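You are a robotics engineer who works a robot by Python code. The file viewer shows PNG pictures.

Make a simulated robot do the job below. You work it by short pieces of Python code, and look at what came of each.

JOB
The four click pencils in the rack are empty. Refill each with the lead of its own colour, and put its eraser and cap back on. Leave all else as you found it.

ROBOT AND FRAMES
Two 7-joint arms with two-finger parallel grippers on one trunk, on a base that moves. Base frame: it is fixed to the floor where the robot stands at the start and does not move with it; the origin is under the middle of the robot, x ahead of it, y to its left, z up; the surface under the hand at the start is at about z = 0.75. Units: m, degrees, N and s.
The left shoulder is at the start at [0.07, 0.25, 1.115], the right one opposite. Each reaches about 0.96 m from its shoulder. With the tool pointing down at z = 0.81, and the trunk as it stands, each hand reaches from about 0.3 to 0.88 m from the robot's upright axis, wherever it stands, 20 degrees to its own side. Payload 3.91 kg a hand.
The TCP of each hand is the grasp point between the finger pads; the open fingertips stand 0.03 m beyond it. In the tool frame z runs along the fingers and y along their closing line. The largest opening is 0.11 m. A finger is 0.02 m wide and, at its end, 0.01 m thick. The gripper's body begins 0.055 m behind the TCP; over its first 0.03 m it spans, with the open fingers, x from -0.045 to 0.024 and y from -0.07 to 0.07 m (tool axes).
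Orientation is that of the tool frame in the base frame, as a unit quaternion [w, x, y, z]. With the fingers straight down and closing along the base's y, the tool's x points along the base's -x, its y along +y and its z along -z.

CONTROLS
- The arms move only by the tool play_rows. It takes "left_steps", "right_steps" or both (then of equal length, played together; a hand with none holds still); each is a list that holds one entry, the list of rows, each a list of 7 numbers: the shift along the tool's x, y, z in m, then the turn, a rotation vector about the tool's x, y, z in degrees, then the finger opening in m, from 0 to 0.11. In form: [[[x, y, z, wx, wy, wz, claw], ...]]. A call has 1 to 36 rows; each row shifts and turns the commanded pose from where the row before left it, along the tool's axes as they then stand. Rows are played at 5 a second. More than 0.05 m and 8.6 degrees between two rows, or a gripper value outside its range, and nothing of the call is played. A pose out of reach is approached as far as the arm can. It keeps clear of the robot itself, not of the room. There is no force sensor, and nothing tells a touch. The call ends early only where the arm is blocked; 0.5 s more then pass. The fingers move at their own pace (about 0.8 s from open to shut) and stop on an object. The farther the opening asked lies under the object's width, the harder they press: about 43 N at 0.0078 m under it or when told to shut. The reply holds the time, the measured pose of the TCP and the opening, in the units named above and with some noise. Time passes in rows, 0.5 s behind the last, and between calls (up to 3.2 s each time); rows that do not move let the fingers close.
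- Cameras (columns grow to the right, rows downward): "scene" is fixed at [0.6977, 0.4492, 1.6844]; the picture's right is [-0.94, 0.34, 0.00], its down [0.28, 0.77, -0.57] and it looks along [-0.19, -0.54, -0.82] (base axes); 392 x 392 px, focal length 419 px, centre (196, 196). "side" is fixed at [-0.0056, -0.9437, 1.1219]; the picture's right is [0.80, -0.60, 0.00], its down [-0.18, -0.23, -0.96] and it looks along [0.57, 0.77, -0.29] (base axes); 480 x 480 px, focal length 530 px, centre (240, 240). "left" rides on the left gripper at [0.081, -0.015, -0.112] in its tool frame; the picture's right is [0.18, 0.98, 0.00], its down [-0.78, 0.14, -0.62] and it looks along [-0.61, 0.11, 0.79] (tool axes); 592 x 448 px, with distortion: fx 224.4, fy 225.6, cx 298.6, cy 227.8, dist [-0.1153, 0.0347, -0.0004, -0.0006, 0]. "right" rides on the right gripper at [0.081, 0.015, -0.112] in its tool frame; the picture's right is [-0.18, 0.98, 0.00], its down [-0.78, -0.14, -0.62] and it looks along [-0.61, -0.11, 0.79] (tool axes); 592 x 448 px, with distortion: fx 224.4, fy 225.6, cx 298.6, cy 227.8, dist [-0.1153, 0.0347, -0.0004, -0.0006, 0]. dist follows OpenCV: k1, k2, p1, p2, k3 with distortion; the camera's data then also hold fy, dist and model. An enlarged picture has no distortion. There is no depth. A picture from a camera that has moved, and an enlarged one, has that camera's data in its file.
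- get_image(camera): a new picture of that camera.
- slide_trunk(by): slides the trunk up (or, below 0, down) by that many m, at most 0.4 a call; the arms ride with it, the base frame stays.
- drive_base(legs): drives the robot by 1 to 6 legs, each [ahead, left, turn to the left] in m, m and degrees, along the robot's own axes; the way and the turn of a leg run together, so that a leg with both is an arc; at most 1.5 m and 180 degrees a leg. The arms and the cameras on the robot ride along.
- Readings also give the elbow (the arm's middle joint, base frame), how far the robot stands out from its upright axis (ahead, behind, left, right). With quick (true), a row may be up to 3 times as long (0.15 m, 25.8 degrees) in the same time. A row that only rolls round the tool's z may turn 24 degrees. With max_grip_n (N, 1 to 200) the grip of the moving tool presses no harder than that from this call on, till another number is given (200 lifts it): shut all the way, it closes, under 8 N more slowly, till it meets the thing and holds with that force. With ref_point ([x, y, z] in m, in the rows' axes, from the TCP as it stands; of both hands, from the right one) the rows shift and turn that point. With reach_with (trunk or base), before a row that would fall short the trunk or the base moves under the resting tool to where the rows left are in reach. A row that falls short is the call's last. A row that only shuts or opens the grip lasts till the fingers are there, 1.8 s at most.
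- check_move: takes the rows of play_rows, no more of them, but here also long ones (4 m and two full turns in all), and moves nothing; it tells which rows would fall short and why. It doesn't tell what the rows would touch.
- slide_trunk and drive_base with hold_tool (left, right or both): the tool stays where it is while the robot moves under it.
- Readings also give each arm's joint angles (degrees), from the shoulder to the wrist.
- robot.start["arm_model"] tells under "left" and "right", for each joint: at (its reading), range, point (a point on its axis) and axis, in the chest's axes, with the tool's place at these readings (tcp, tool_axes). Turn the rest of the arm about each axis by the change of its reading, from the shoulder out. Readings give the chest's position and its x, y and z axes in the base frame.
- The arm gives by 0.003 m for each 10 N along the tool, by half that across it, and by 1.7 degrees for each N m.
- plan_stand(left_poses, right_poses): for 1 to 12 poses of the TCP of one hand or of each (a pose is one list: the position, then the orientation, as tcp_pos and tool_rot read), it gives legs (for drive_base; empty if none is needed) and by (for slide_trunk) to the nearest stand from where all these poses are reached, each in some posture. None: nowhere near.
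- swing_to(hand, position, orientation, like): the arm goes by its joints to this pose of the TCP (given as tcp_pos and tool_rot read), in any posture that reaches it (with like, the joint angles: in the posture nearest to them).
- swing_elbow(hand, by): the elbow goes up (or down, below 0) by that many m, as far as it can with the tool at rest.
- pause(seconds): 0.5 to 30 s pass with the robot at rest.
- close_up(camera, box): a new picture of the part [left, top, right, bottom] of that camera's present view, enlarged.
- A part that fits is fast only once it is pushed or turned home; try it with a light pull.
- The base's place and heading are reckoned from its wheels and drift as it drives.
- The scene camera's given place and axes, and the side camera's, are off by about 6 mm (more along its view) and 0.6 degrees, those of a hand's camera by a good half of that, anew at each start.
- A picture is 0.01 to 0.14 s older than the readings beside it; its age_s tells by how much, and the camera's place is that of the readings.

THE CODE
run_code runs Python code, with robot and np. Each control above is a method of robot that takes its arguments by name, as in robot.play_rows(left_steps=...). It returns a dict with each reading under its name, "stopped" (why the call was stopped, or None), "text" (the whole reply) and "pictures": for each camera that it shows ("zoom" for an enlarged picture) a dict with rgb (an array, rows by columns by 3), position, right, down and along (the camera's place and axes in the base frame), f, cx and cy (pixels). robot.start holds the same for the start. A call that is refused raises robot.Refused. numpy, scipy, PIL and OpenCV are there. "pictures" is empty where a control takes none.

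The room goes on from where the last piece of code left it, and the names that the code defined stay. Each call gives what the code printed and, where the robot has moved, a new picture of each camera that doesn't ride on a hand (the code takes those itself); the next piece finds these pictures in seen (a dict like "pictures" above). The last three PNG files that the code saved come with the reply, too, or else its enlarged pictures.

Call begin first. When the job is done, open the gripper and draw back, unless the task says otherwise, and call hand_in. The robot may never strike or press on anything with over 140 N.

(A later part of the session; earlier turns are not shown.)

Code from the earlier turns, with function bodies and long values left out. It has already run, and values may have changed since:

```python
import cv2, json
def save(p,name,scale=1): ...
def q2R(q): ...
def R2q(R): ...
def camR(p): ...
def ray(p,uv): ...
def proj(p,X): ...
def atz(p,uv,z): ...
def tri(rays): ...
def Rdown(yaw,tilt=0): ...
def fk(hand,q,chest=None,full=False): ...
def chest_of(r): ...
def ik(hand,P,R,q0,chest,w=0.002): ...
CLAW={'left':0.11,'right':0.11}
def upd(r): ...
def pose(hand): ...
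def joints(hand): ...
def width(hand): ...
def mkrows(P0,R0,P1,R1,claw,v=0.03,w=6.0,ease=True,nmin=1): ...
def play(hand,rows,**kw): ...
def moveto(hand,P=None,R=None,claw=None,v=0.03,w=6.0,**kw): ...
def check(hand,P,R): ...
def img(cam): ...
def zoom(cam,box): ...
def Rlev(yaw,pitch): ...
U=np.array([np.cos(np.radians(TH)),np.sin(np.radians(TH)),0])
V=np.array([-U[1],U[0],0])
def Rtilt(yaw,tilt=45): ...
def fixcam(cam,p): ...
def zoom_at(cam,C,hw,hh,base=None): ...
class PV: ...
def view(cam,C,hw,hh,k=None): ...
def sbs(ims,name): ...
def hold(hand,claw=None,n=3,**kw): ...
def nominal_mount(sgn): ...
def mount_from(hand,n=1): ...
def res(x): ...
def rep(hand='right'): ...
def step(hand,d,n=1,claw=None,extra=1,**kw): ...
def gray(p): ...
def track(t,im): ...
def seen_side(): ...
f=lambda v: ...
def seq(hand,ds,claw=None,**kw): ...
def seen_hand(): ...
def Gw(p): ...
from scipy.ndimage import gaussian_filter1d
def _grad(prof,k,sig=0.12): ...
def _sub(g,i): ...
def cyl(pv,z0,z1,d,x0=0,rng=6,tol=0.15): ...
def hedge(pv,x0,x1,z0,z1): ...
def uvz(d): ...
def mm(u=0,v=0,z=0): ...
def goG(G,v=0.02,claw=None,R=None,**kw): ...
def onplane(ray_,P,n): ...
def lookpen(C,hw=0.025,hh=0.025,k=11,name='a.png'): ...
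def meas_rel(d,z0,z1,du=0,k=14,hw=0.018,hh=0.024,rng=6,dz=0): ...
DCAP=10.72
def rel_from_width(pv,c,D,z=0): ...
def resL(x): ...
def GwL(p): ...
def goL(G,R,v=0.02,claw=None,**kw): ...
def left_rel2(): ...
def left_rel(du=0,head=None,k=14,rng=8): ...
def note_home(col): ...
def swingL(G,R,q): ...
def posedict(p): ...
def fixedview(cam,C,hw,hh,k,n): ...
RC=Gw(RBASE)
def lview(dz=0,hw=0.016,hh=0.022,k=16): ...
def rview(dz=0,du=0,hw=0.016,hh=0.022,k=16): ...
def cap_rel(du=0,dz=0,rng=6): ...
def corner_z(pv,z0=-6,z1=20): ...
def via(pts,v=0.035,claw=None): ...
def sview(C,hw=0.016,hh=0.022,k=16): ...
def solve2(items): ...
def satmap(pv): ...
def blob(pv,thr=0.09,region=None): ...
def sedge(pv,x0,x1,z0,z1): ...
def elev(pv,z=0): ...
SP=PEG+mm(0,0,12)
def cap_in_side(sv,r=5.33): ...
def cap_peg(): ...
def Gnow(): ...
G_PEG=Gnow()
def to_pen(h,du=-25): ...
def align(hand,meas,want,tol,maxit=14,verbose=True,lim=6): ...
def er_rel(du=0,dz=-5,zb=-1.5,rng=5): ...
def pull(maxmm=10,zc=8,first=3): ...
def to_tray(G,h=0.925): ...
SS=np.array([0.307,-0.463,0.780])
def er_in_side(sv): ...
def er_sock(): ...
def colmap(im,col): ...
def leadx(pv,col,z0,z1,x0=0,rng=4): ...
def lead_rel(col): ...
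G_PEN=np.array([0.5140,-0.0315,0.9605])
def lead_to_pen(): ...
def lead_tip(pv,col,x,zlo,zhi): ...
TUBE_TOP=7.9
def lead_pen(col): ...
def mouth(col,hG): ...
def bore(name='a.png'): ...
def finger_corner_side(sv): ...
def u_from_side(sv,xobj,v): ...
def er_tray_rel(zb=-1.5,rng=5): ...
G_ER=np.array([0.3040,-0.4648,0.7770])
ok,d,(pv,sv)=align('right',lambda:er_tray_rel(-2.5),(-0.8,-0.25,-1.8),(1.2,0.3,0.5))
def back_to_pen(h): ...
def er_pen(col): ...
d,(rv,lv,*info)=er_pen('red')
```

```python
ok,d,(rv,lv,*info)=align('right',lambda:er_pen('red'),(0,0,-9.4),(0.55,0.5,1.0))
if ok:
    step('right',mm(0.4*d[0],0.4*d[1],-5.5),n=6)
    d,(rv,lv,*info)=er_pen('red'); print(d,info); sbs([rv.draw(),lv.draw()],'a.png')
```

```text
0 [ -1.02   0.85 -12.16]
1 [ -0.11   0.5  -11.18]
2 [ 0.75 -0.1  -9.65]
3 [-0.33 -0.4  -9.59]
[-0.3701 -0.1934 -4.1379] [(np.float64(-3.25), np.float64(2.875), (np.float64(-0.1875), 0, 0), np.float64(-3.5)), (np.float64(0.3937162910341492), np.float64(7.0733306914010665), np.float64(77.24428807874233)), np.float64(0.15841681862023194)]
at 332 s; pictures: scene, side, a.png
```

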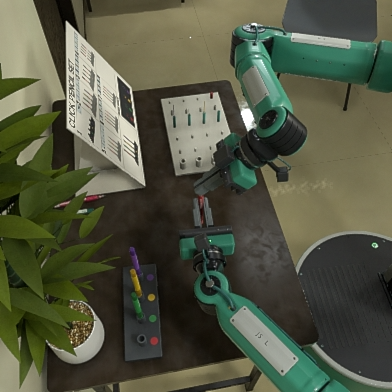

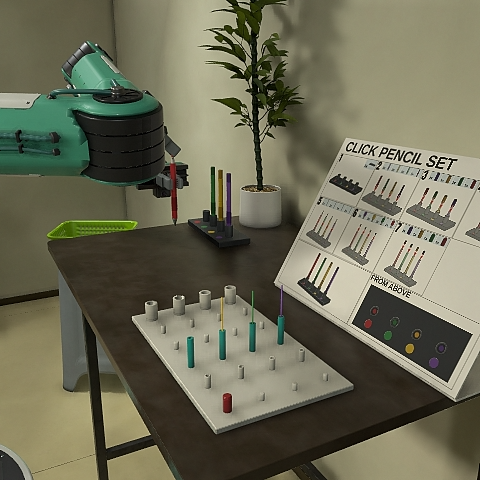

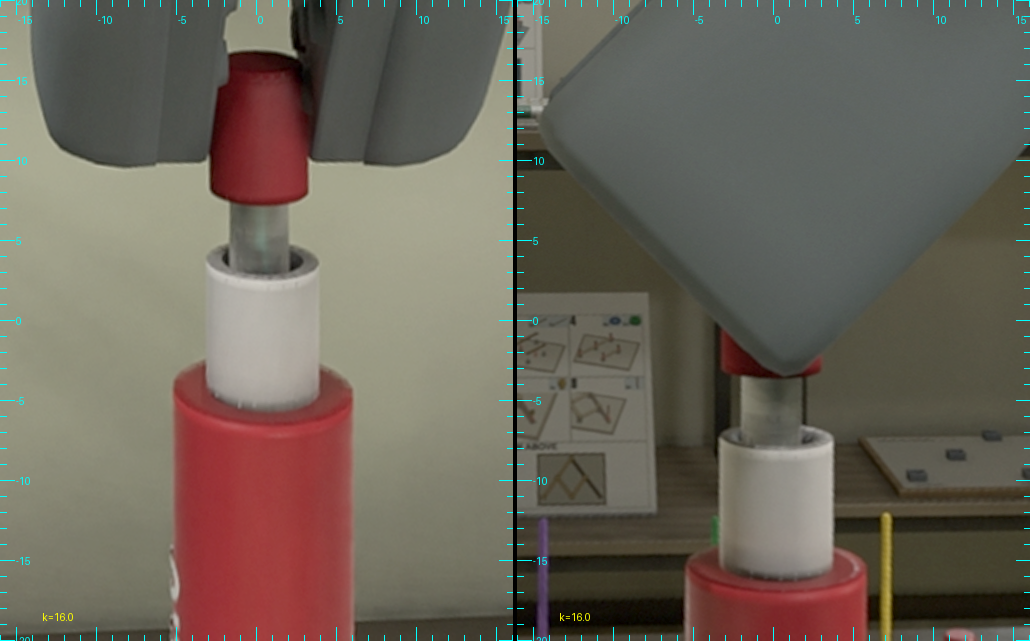

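```python
def er_gap(col):
    rv=rview(-10,0,hh=0.02); cm=gaussian_filter1d(colmap(rv.im,col)[:,np.abs(rv.xs-0.25)<0.8].mean(1),1.5)
    def cross(z0,z1,down):
        idx=np.where((rv.zs<=z0)&(rv.zs>=z1))[0]; g=np.gradient(cm)[idx]*(-1 if down else 1); i=np.argmax(g); return rv.zs[0]-(idx[0]+_sub(g,i))/rv.k
    foot=cross(9.5,5,True); junc=cross(foot-7,foot-15,False); return foot,foot-junc,rv
tot=0
for dz in (3,2,2,2):
    step('right',mm(0,0,-dz),n=dz); tot+=dz
    f_,g_,rv=er_gap('red'); print(tot,round(f_,2),round(g_,2),pose('left')[0],width('right'))
sbs([rv.draw(),lview(15,hh=0.02).draw()],'a.png')
```

```text
3 7.2 9.91 [ 0.5146 -0.0134  0.9208] 0.0048
5 7.13 8.7 [ 0.5153 -0.014   0.9195] 0.0048
7 7.16 8.45 [ 0.5153 -0.0142  0.919 ] 0.0048
9 7.17 8.42 [ 0.5137 -0.0143  0.9173] 0.0048
at 335 s; pictures: scene, side, a.png
```

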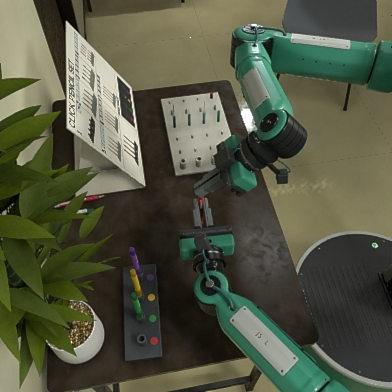

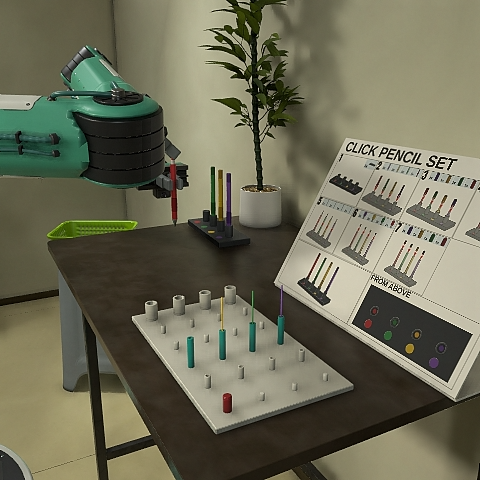

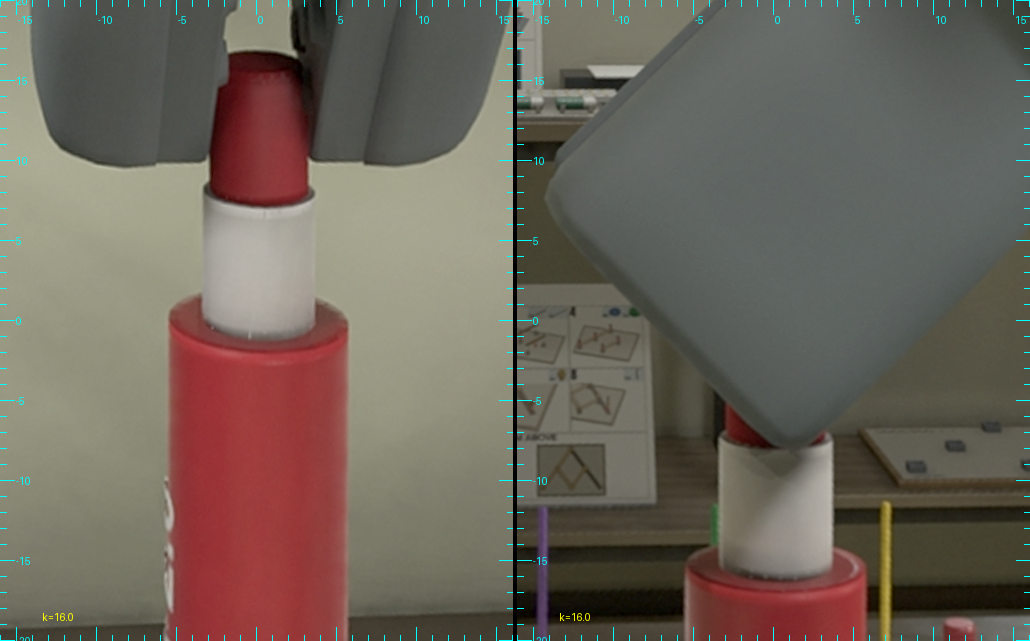

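```python
lv0g=cv2.cvtColor(lv.im,cv2.COLOR_RGB2GRAY).astype(np.float32)   # unloaded reference
def mk_ref():
    l=lview(-3,hw=0.022,hh=0.016); return cv2.cvtColor(l.im,cv2.COLOR_RGB2GRAY).astype(np.float32)
TB=lv0g[470:630,0:120]   # far background beside the pencil
tb0=None
def bgshift():
    g=cv2.cvtColor(lview(15,hw=0.02,hh=0.026).im,cv2.COLOR_RGB2GRAY).astype(np.float32)
    t=track(TB,g); return (t-np.array([64,470+96]))/16
step('right',mm(0,0,-2),n=2); print('pressed',er_gap('red')[:2],bgshift())
for i in range(9):
    step('right',mm(0,0,1),n=1); f_,g_,rv=er_gap('red'); b=bgshift(); print(i+1,round(f_,2),round(g_,2),b.round(2))
    if g_>8.9 or b[1]>0.25: break
rv.draw().save('a.png')
```

```text
pressed (np.float64(7.1787343341857195), np.float64(8.424084599595517)) [-0.0331 -0.9799]
1 7.18 8.42 [-0.03 -0.95]
2 7.18 8.43 [-0.   -0.61]
3 7.18 8.43 [-0.01 -0.62]
4 7.17 8.43 [ 0.   -0.36]
5 7.17 8.45 [ 0.01 -0.28]
6 7.16 8.44 [ 0.01 -0.13]
7 7.15 8.44 [0.   0.03]
8 7.15 8.44 [-0.04 -0.04]
9 7.13 8.43 [-0.04  0.2 ]
at 341 s; pictures: scene, side, a.png
```

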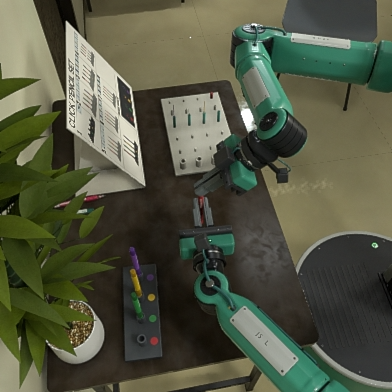

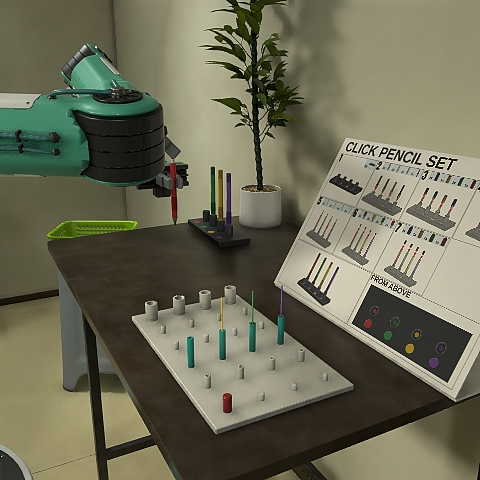

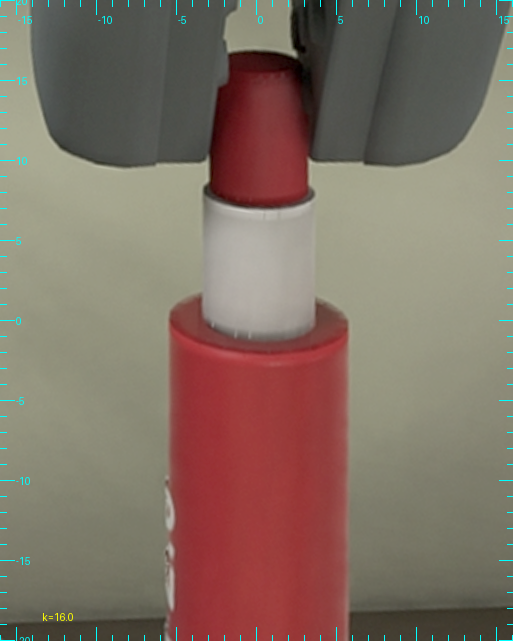

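```python
step('right',mm(0,0,-6),n=4); print(er_gap('red')[:2],bgshift())
step('right',mm(0,0,3),n=3); print(er_gap('red')[:2],bgshift())
hold('right',0.028,4)
step('right',mm(0,0,22),n=5)
sbs([rview(-14,hh=0.026).draw([(0,14)]),lview(12,hh=0.026).draw([(0,-12)])],'a.png')
def cap_tray_rel(zb=-7.3,rng=5):
    sv=sview(SP+mm(0,0,-8),hw=0.02,hh=0.022)
    pv=rview(0,0,hh=0.022); c=cyl(pv,zb+2,zb+10,DCAP,rng=rng,tol=0.06); X=rel_from_width(pv,c,DCAP)
    z=hedge(pv,c[0]-1,c[0]+1,zb-6,zb+2); S=onplane(pv.ray(c[0],z),X-U*0.005,U)
    d=uvz(X-RC); d[2]=uvz(S-RC)[2]; return d,(pv,sv)
G_CAP=G_PEG+mm(-0.7,0,-0.3)
via([Gnow()+mm(-10,-15,5),(0.44,-0.22,0.985),G_CAP*[1,1,0]+[0,0,0.925]])
via([G_CAP+mm(0,0,25)],v=0.02)
via([G_CAP+mm(0,0,4)],v=0.005)
d,(pv,sv)=cap_tray_rel(-11); print(d); sbs([pv.draw([(0,0)]),sv.draw()],'b.png')
```

```text
(np.float64(7.174444672651589), np.float64(8.449204207397997)) [-0.1597 -0.625 ]
(np.float64(7.153621694073081), np.float64(8.445868477225304)) [-0.085  -0.0944]
G [ 0.2908 -0.5166  0.9277] err [-4.9  0.5  2.7] deg [0.04 0.28 0.08] [  73.1  104.6  -73.7  118.7 -101.5   45.1 -158.3] w 0.0277
G [ 0.2989 -0.5185  0.7925] err [3.4 0.4 0.3] deg [ 0.1  -0.09  0.12] [  64.    99.6  -86.6  115.  -123.5   26.8 -142.7] w 0.0277
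G [ 0.2939 -0.519   0.7694] err [-1.4 -1.3 -1.8] deg [ 0.1  -0.09  0.12] [  63.    98.8  -89.2  114.3 -129.1   24.3 -138. ] w 0.0277
[  0.7336   1.2006 -10.203 ]
at 356 s; pictures: scene, side, a.png, b.png
```

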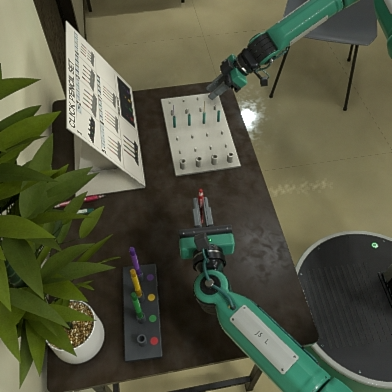

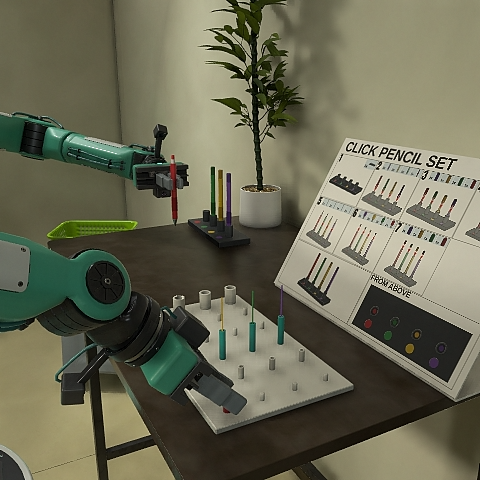

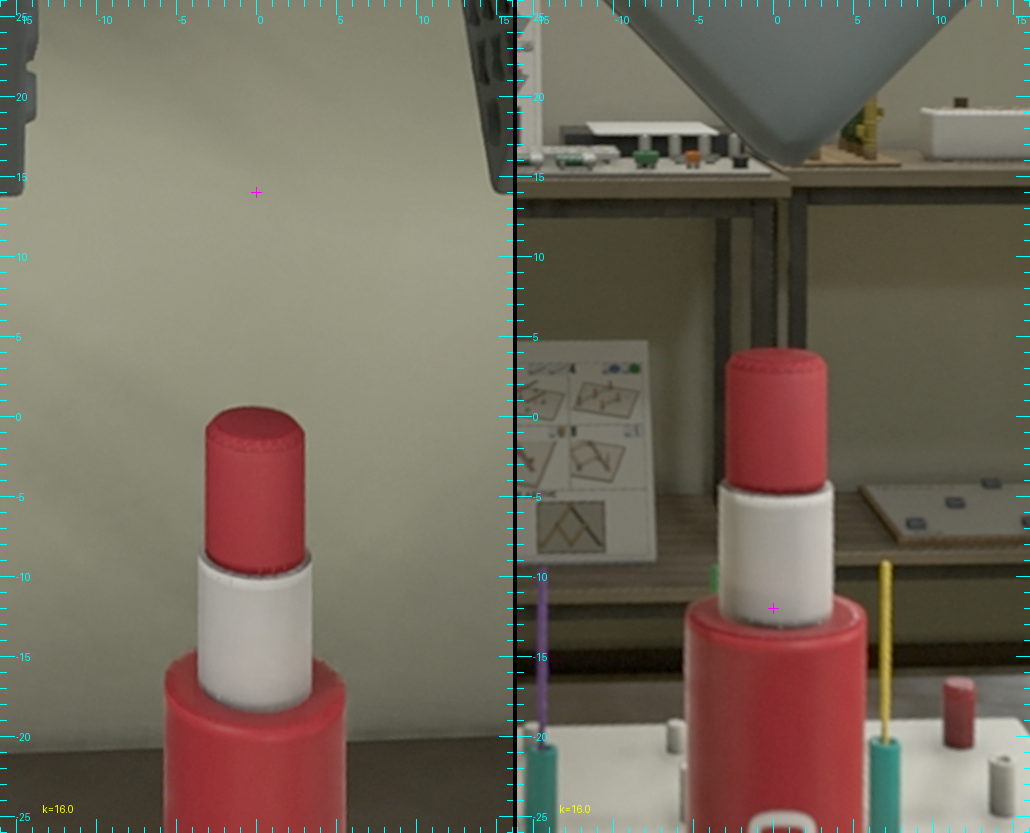

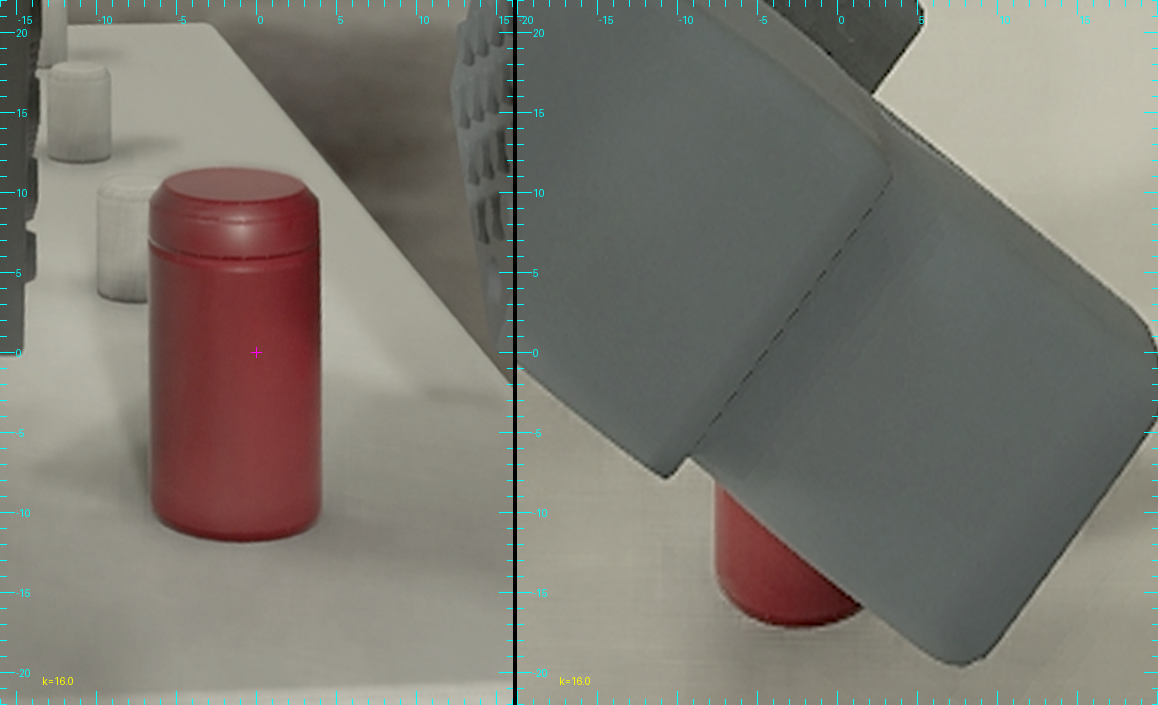

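```python
def cap_tray_rel(zb=-7.3,rng=5):
    sv=sview(SP+mm(0,0,-8),hw=0.02,hh=0.024); sx,_=cap_in_side(sv)
    pv=rview(0,0,hh=0.022); c=cyl(pv,zb+2,zb+10,DCAP,rng=rng,tol=0.06)
    u=u_from_side(sv,sx,-c[0]); X=onplane(pv.ray(c[0],0),RC+mm(u,0,0),U)
    z=hedge(pv,c[0]-1,c[0]+1,zb-6,zb+2); S=onplane(pv.ray(c[0],z),X-U*0.005,U)
    d=uvz(X-RC); d[2]=uvz(S-RC)[2]; return d,(pv,sv)
ok,d,(pv,sv)=align('right',lambda:cap_tray_rel(-8.5),(-1.2,-0.25,-7.6),(1.3,0.3,0.8))
if ok:
    hold('right',0.0,1,max_grip_n=30); hold('right',0.0,2); print(width('right'))
    step('right',mm(0,0,16),n=8)
    sbs([rview(-5).draw([(0,5)]),sview(SP).draw()],'a.png')
    back_to_pen(16+7.6+8)
    sbs([rview(-14,hh=0.026).draw([(0,14)]),lview(15,hh=0.026).draw()],'b.png')
```

```text
0 [-0.52  1.36 -9.71]
1 [-0.3   0.96 -9.16]
2 [-1.72 -0.28 -7.48]
0.0098
G [ 0.2967 -0.5168  0.926 ] err [-0.9  2.   1. ] deg [0.03 0.17 0.08] [  69.7  104.2  -70.3  118.2 -101.    44.7 -158.2] w 0.0098
G [ 0.5065 -0.0625  1.003 ] err [-0.4 -1.9  0.9] deg [ 0.03 -0.23 -0.03] [  84.5   29.5  -70.7  117.  -133.   100.2 -103.8] w 0.0098
G [ 0.5126 -0.0298  0.992 ] err [-1.8  1.3 -0.1] deg [-0.01  0.03  0.43] [  84.4   25.2  -72.6  114.9 -134.6  100.5 -101.8] w 0.0098
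at 371 s; pictures: scene, side, a.png, b.png
```

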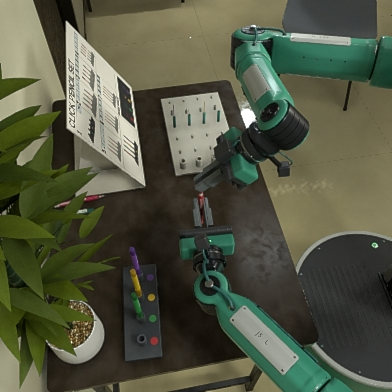

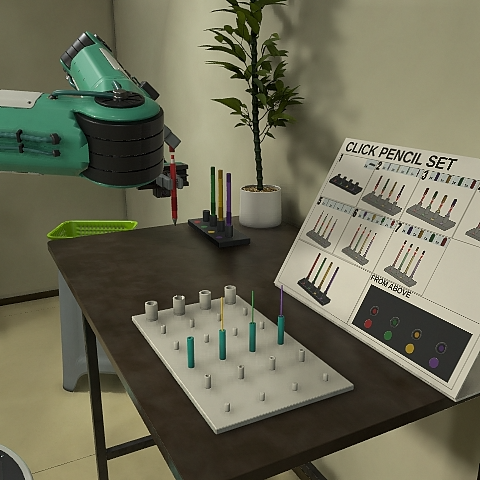

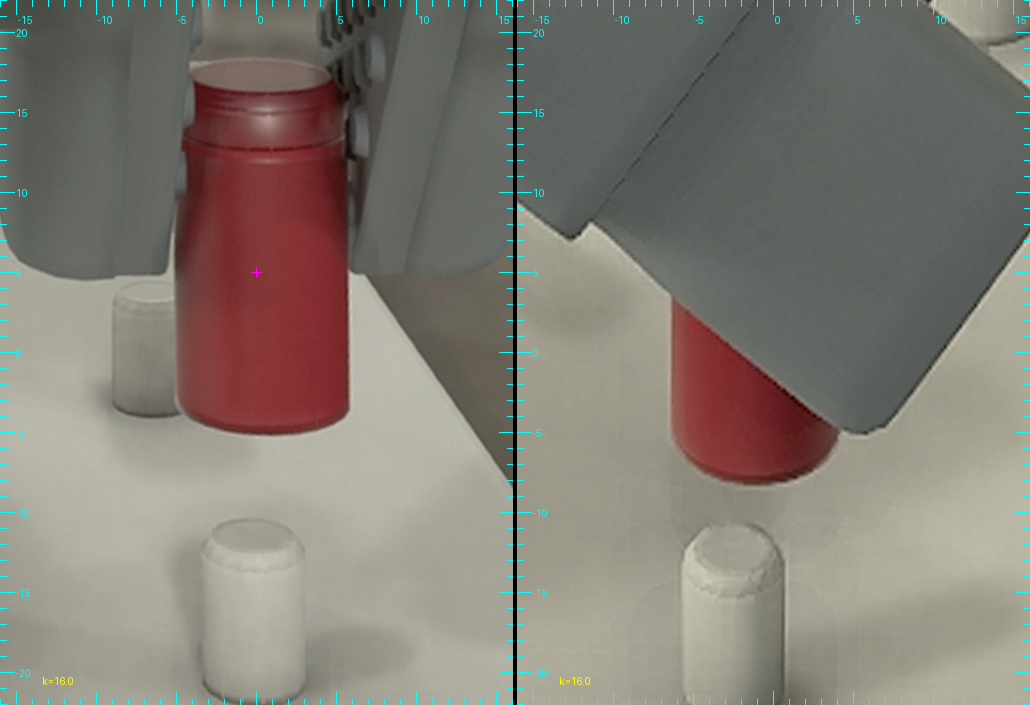

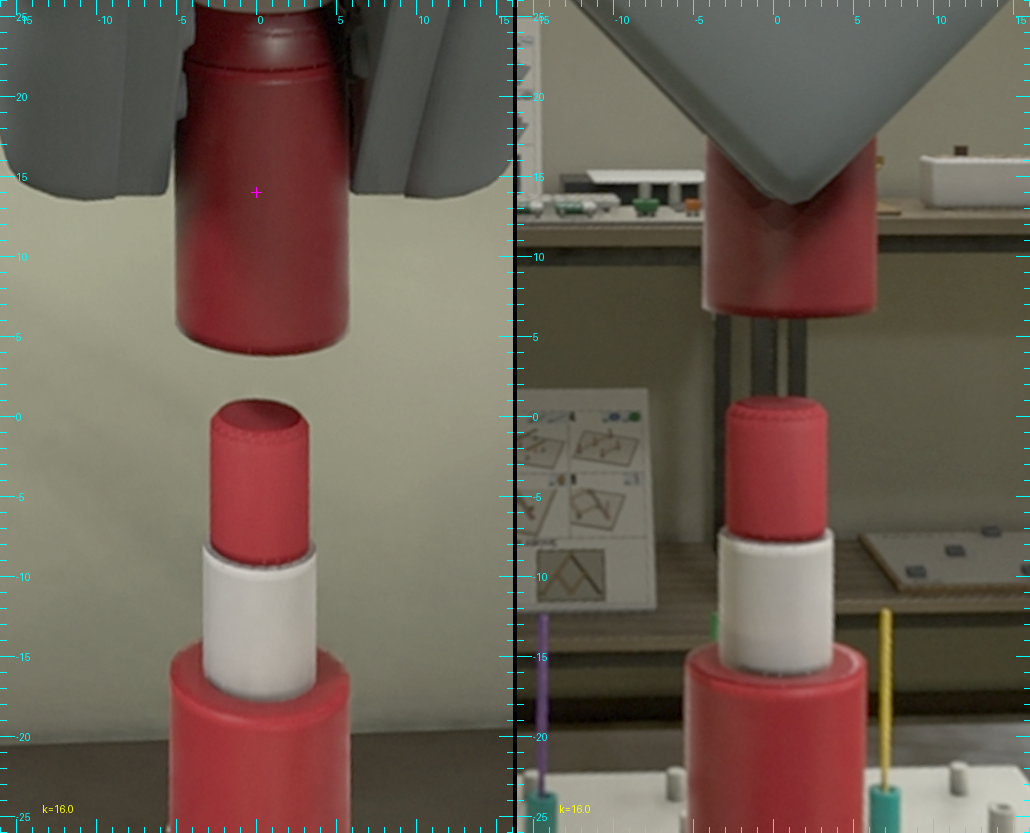

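```python
def cap_pen(col):
    lv=lview(12,hh=0.024); tx=cyl(lv,-20,-15,11.25,rng=1.5,tol=0.05)[0]
    cm=cv2.GaussianBlur(colmap(lv.im,col),(0,0),1.2); ref=np.median(cm[(lv.zs<-15)&(lv.zs>-20)][:,np.abs(lv.xs-tx)<4])
    m=(cm>0.4*ref)&(np.abs(lv.xs)<9)[None,:]; m=cv2.morphologyEx(m.astype(np.uint8),cv2.MORPH_OPEN,np.ones((5,5),np.uint8))>0
    wd=m.sum(1)/lv.k; idx=np.where((wd>8.3)&(lv.zs>-10.5))[0]; zf=lv.zs[idx.max()]
    c0=lv.xs[m[idx.max()-8]].mean(); cx=cyl(lv,zf+1.2,zf+4,10.8,x0=c0,rng=1.5,tol=0.05)[0]
    h=zf+12+3.2*elev(lv,zf)
    rv=rview(-16,0,hh=0.024); xr=cyl(rv,9,14,10.8,x0=0.35,rng=1.0,tol=0.05)[0]; zc=16-8-h
    c=cyl(rv,zc-7,zc-3.5,11.15,x0=xr,rng=4,tol=0.05)
    d=solve2([(rv,xr,c[0]),(lv,cx,tx)])
    return np.array([d[0],d[1],-h]),(rv,lv,zf,cx,tx,c,xr)
ok,d,(rv,lv,*info)=align('right',lambda:cap_pen('red'),(0,0,-18.5),(0.55,0.55,1.2)); print(info)
if ok:
    step('right',mm(0.4*d[0],0.4*d[1],-7),n=7)
    d,(rv,lv,*info)=cap_pen('red'); print(d); sbs([rv.draw(),lv.draw()],'a.png')
    if np.abs(d[:2]).max()<0.9 and d[2]>-13:
        step('right',mm(0.5*d[0],0.5*d[1],d[2]+4.5),n=7)
        d,(rv,lv,*info)=cap_pen('red'); print(d); sbs([rv.draw(),lv.draw()],'b.png')
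```

```text
0 [  0.89   0.05 -21.79]
1 [  0.7   -0.44 -18.44]
2 [  0.8    0.15 -19.59]
3 [  0.76   0.23 -19.59]
4 [ -0.56  -0.3  -18.44]
5 [ -0.73   0.69 -18.68]
6 [  0.06  -0.21 -18.5 ]
[np.float64(6.0), np.float64(0.21019464762863294), np.float64(0.13574679854067995), (np.float64(0.5254758825335486), np.float64(11.224805225944687), np.float64(127.20775391441444)), np.float64(0.32178376167364675)]
[  0.6269  -0.1048 -10.6392]
[-0.4023  0.2025 -5.4618]
at 379 s; pictures: scene, side, a.png, b.png
```

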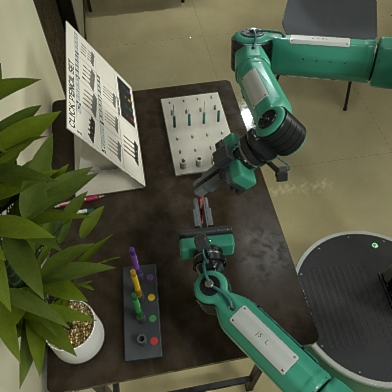

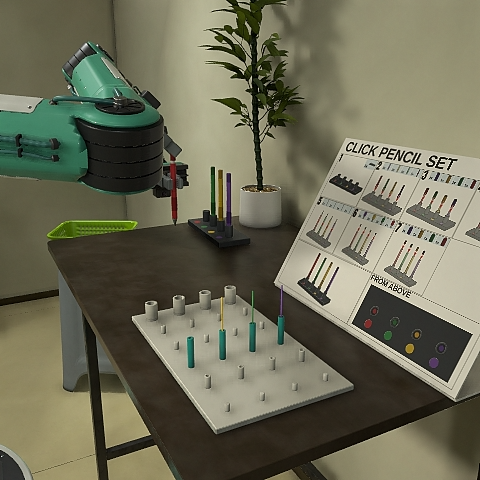

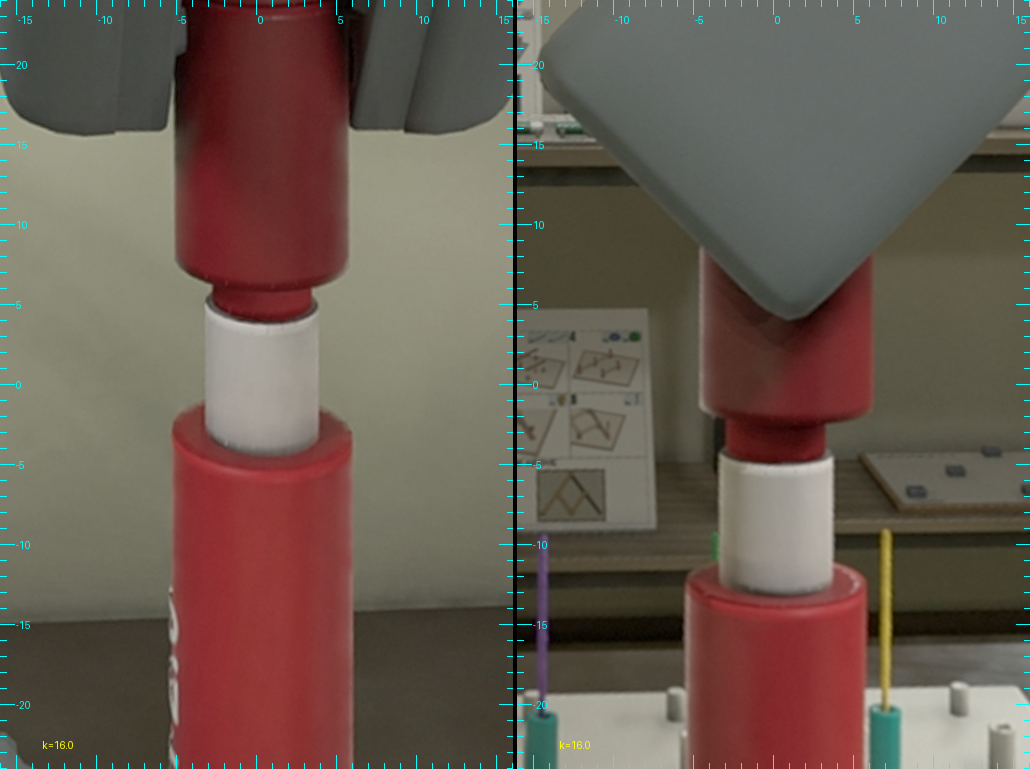

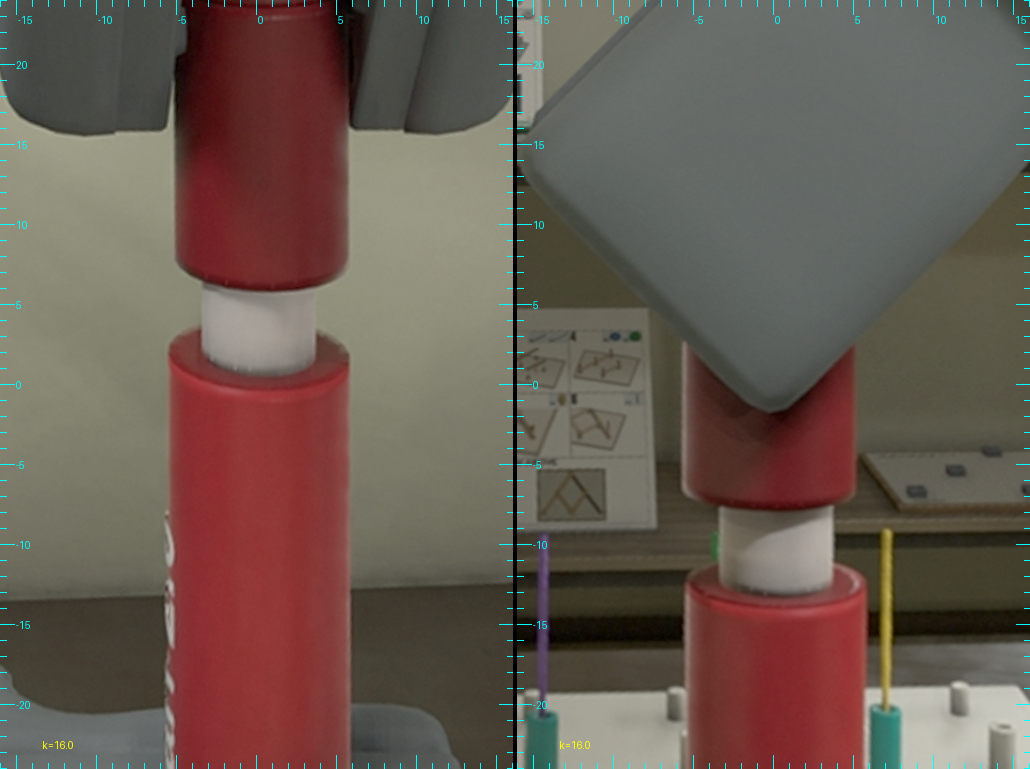

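```python
def set_bg():
    global TB,tb0
    g=cv2.cvtColor(lview(15,hw=0.02,hh=0.026).im,cv2.COLOR_RGB2GRAY).astype(np.float32); TB=g[566:726,64:184].copy(); tb0=track(TB,g)
def bgshift():
    g=cv2.cvtColor(lview(15,hw=0.02,hh=0.026).im,cv2.COLOR_RGB2GRAY).astype(np.float32)
    return (track(TB,g)-tb0)/16
def lgray(): return cv2.cvtColor(lview(12,hh=0.024).im,cv2.COLOR_RGB2GRAY).astype(np.float32)
def set_corner():
    global TC,tc0
    g=lgray(); TC=g[300:440,176:336].copy(); tc0=track(TC,g)
def corner_drop(): return ((track(TC,lgray())-tc0)/16)[1]
set_bg(); set_corner(); h0=-d[2]; tot=0
for dz in (4,2,2,2,2):
    step('right',mm(0,0,-dz),n=dz); tot+=dz
    print(tot,'gap',round(h0-corner_drop(),2),'give',bgshift().round(2))
sbs([rview().draw([(0,0)]),lview(5).draw([(0,-5)])],'a.png')
```

```text
4 gap 0.06 give [-0.01 -0.01]
6 gap -1.1 give [ 0.03 -0.04]
8 gap -1.22 give [ 0.   -0.33]
10 gap -1.29 give [ 0.03 -0.41]
12 gap -1.29 give [ 0.04 -0.65]
at 384 s; pictures: scene, side, a.png
```

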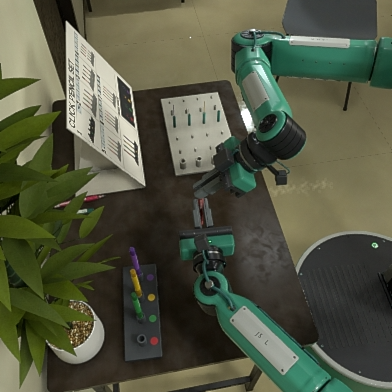

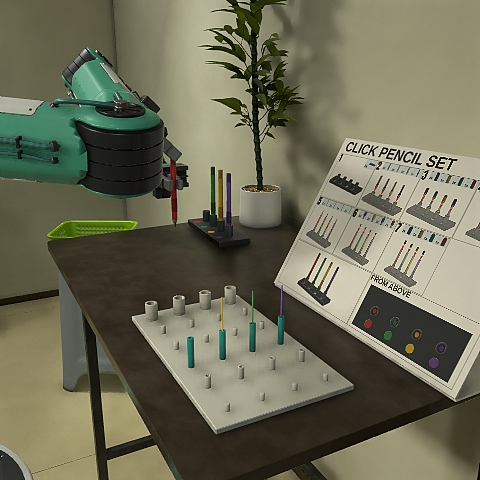

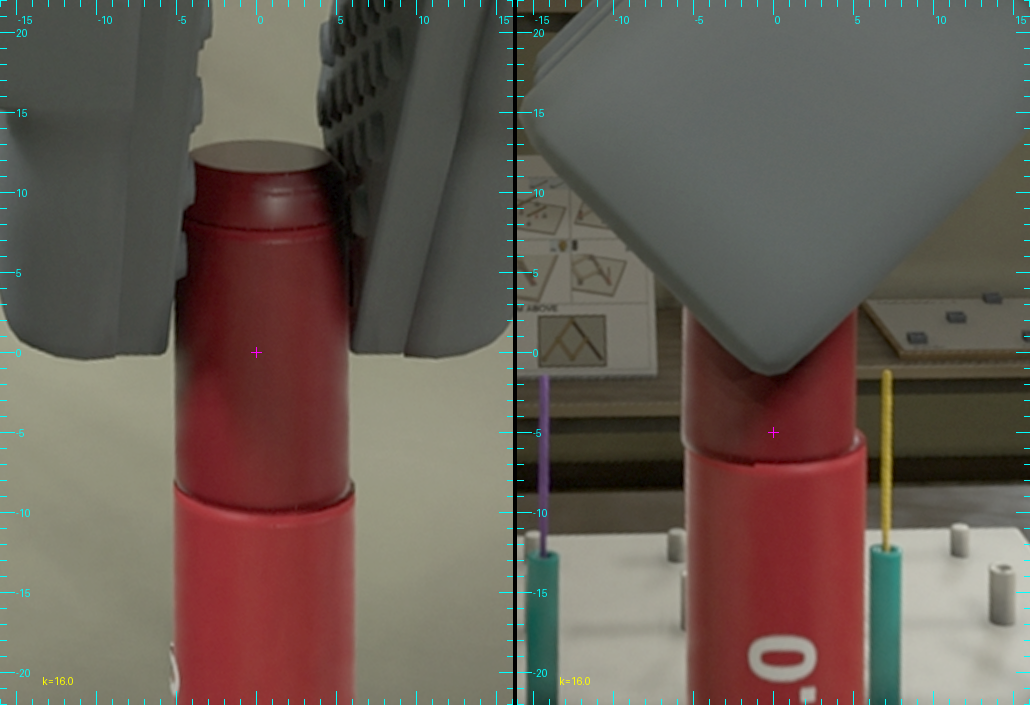

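```python
g0_=corner_drop()
for i in range(11):
    step('right',mm(0,0,1),n=1); b=bgshift(); g_=g0_-corner_drop(); print(i+1,'opened',round(g_,2),'give',b.round(2))
    if g_>0.6 or b[1]>0.28: break
sbs([rview().draw([(0,0)]),lview(5).draw([(0,-5)])],'a.png')
```

```text
1 opened 0.12 give [-0.03 -0.48]
2 opened 0.1 give [ 0.   -0.59]
3 opened 0.13 give [-0.01 -0.55]
4 opened 0.32 give [ 0.06 -0.4 ]
5 opened 0.29 give [-0.02 -0.18]
6 opened 0.34 give [-0.03  0.09]
7 opened 0.35 give [-0.06  0.14]
8 opened 0.36 give [-0.02  0.12]
9 opened 0.38 give [0.01 0.22]
10 opened 4.67 give [-0.01 -0.01]
at 393 s; pictures: scene, side, a.png
```

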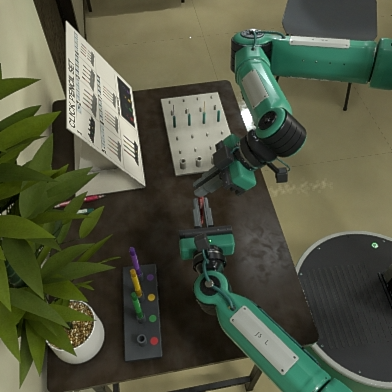

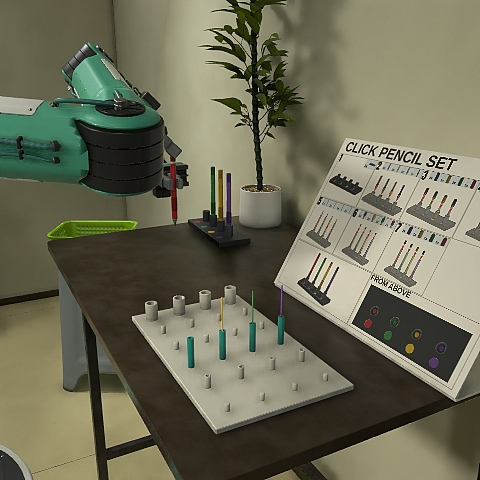

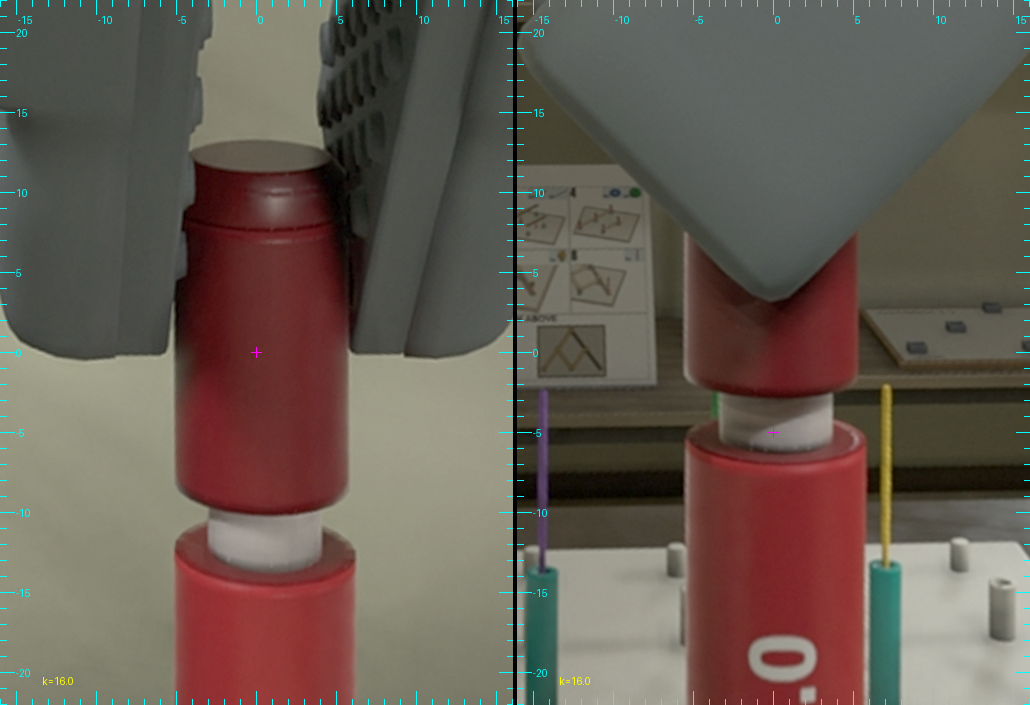

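```python
d,(rv,lv,*info)=cap_pen('red'); print(d)
step('right',mm(0.5*d[0],0.5*d[1],d[2]),n=4); print('opened',round(g0_-corner_drop(),2),bgshift().round(2))
for dz in (3,3):
    step('right',mm(0,0,-dz),n=dz); print('opened',round(g0_-corner_drop(),2),bgshift().round(2))
for i in range(9):
    step('right',mm(0,0,1),n=1); b=bgshift(); g_=g0_-corner_drop(); print(i+1,'opened',round(g_,2),'give',b.round(2))
    if g_>0.7 or b[1]>0.07: break
sbs([rview().draw([(0,0)]),lview(5).draw([(0,-5)])],'a.png')
```

```text
[-0.3101 -0.1835 -3.6345]
opened 0.63 [-0.01 -0.13]
opened 0.19 [-0.  -0.4]
opened -0.01 [ 0.03 -0.99]
1 opened -0.02 give [-0.03 -0.69]
2 opened 0.02 give [-0.01 -0.45]
3 opened 0.05 give [-0.01 -0.51]
4 opened 0.09 give [-0.01 -0.29]
5 opened 0.19 give [ 0.01 -0.13]
6 opened 0.34 give [-0.03 -0.11]
7 opened 1.01 give [-0.02  0.06]
at 401 s; pictures: scene, side, a.png
```

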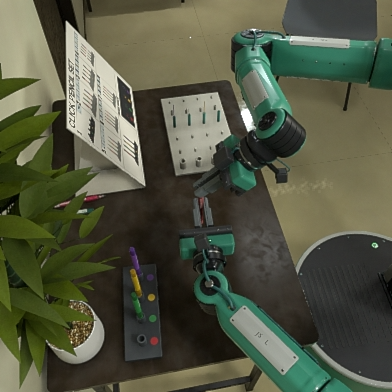

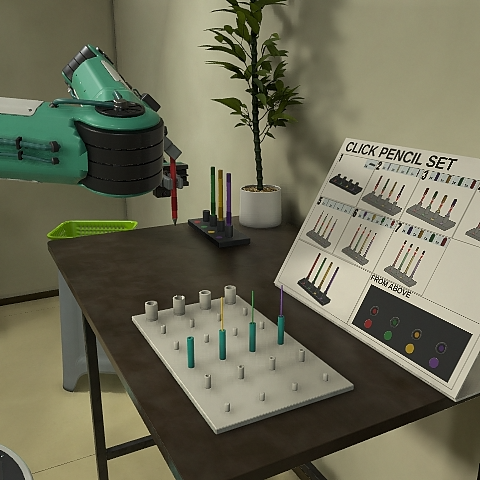

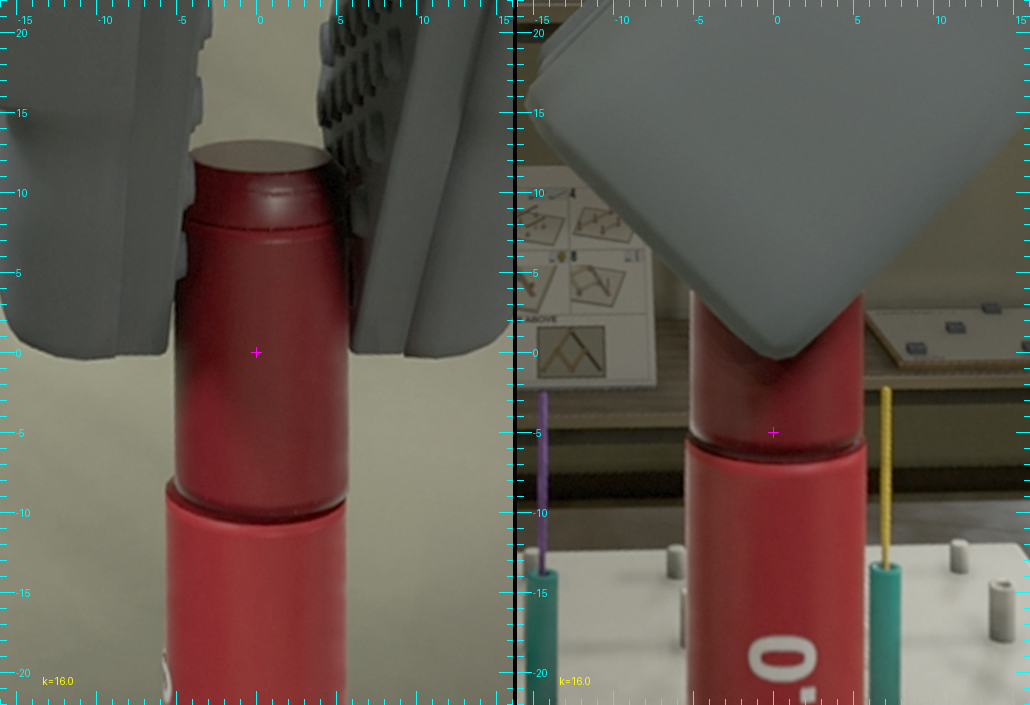

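```python
def cap_state():
    lv=lview(5,hh=0.018); rv=rview(-5,0,hh=0.018); op=g0_-corner_drop()
    bl=cyl(lv,-12,-8,11.25,rng=1.5,tol=0.05)[0]; cl=cyl(lv,-4+op*0.85,-1+op*0.85,10.8,rng=1.5,tol=0.05)[0]
    cr=cyl(rv,-2,3,10.8,x0=0.35,rng=1,tol=0.05)[0]; br=cyl(rv,-11-op,-7-op,11.15,rng=2,tol=0.05)[0]
    d=solve2([(rv,cr,br),(lv,cl,bl)]); return np.array([d[0],d[1],op,bgshift()[1]]).round(2)
print(cap_state())
step('right',mm(0,0.3,8),n=6); print(cap_state())
d,_=cap_pen('red'); print(d)
ok,d,_=align('right',lambda:cap_pen('red'),(0,0,-4),(0.25,0.25,1.5),maxit=12)
for i in range(9):
    c_=cap_state(); print(i,c_)
    step('right',mm(0.3*c_[0],0.3*c_[1],-1.2),n=1)
print(cap_state())
sbs([rview().draw([(0,0)]),lview(5).draw([(0,-5)])],'a.png')
```

```text
[0.09 0.33 1.01 0.05]
[-0.57  0.4  10.4   0.04]
[-0.5821  0.4163 -8.8119]
0 [-0.58  0.42 -8.81]
1 [ 0.09 -0.5  -3.94]
2 [ 0.03 -0.49 -3.7 ]
3 [ 0.03 -0.51 -3.57]
4 [ 0.06 -0.31 -4.73]
5 [ 0.62  0.05 -4.85]
6 [-0.19  0.01 -3.76]
0 [-0.18 -0.    4.74  0.02]
1 [-0.09  0.35  4.02 -0.06]
2 [-0.28  0.03  1.37  0.01]
3 [-0.28 -0.24  1.35  0.03]
4 [-0.23  0.22  0.36 -0.01]
5 [-0.24  0.22  0.28 -0.25]
6 [-0.23  0.24  0.2  -0.34]
7 [-0.23  0.19  0.11 -0.43]
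8 [-0.18  0.06  0.05 -0.56]
[-0.08  0.05  0.07 -0.79]
at 411 s; pictures: scene, side, a.png
```

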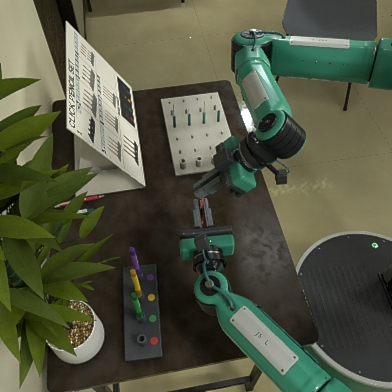

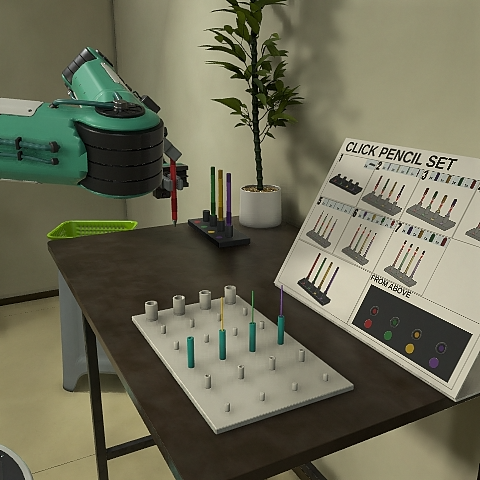

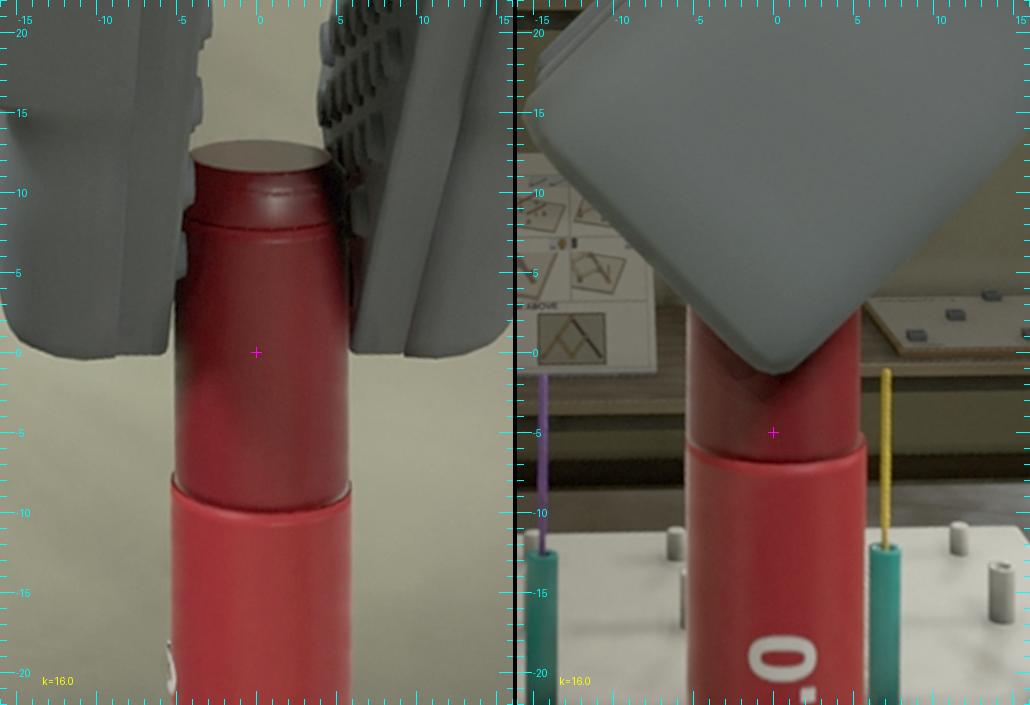

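```python
for i in range(9):
    step('right',mm(0,0,1),n=1); c_=cap_state(); print(i+1,c_)
    if c_[2]>0.7 or c_[3]>0.12: break
```

```text
1 [-0.16  0.04  0.07 -0.54]
2 [-0.16  0.04  0.07 -0.53]
3 [-0.12  0.01  0.17 -0.45]
4 [-0.09  0.    0.22 -0.25]
5 [ 0.04 -0.05  0.36 -0.2 ]
6 [ 0.02 -0.05  0.37 -0.16]
7 [ 0.02 -0.05  0.38 -0.16]
8 [ 0.01 -0.05  0.41  0.13]
at 416 s; pictures: scene, side, 1118_zoom.png, 1119_zoom.png, 1120_zoom.png
```

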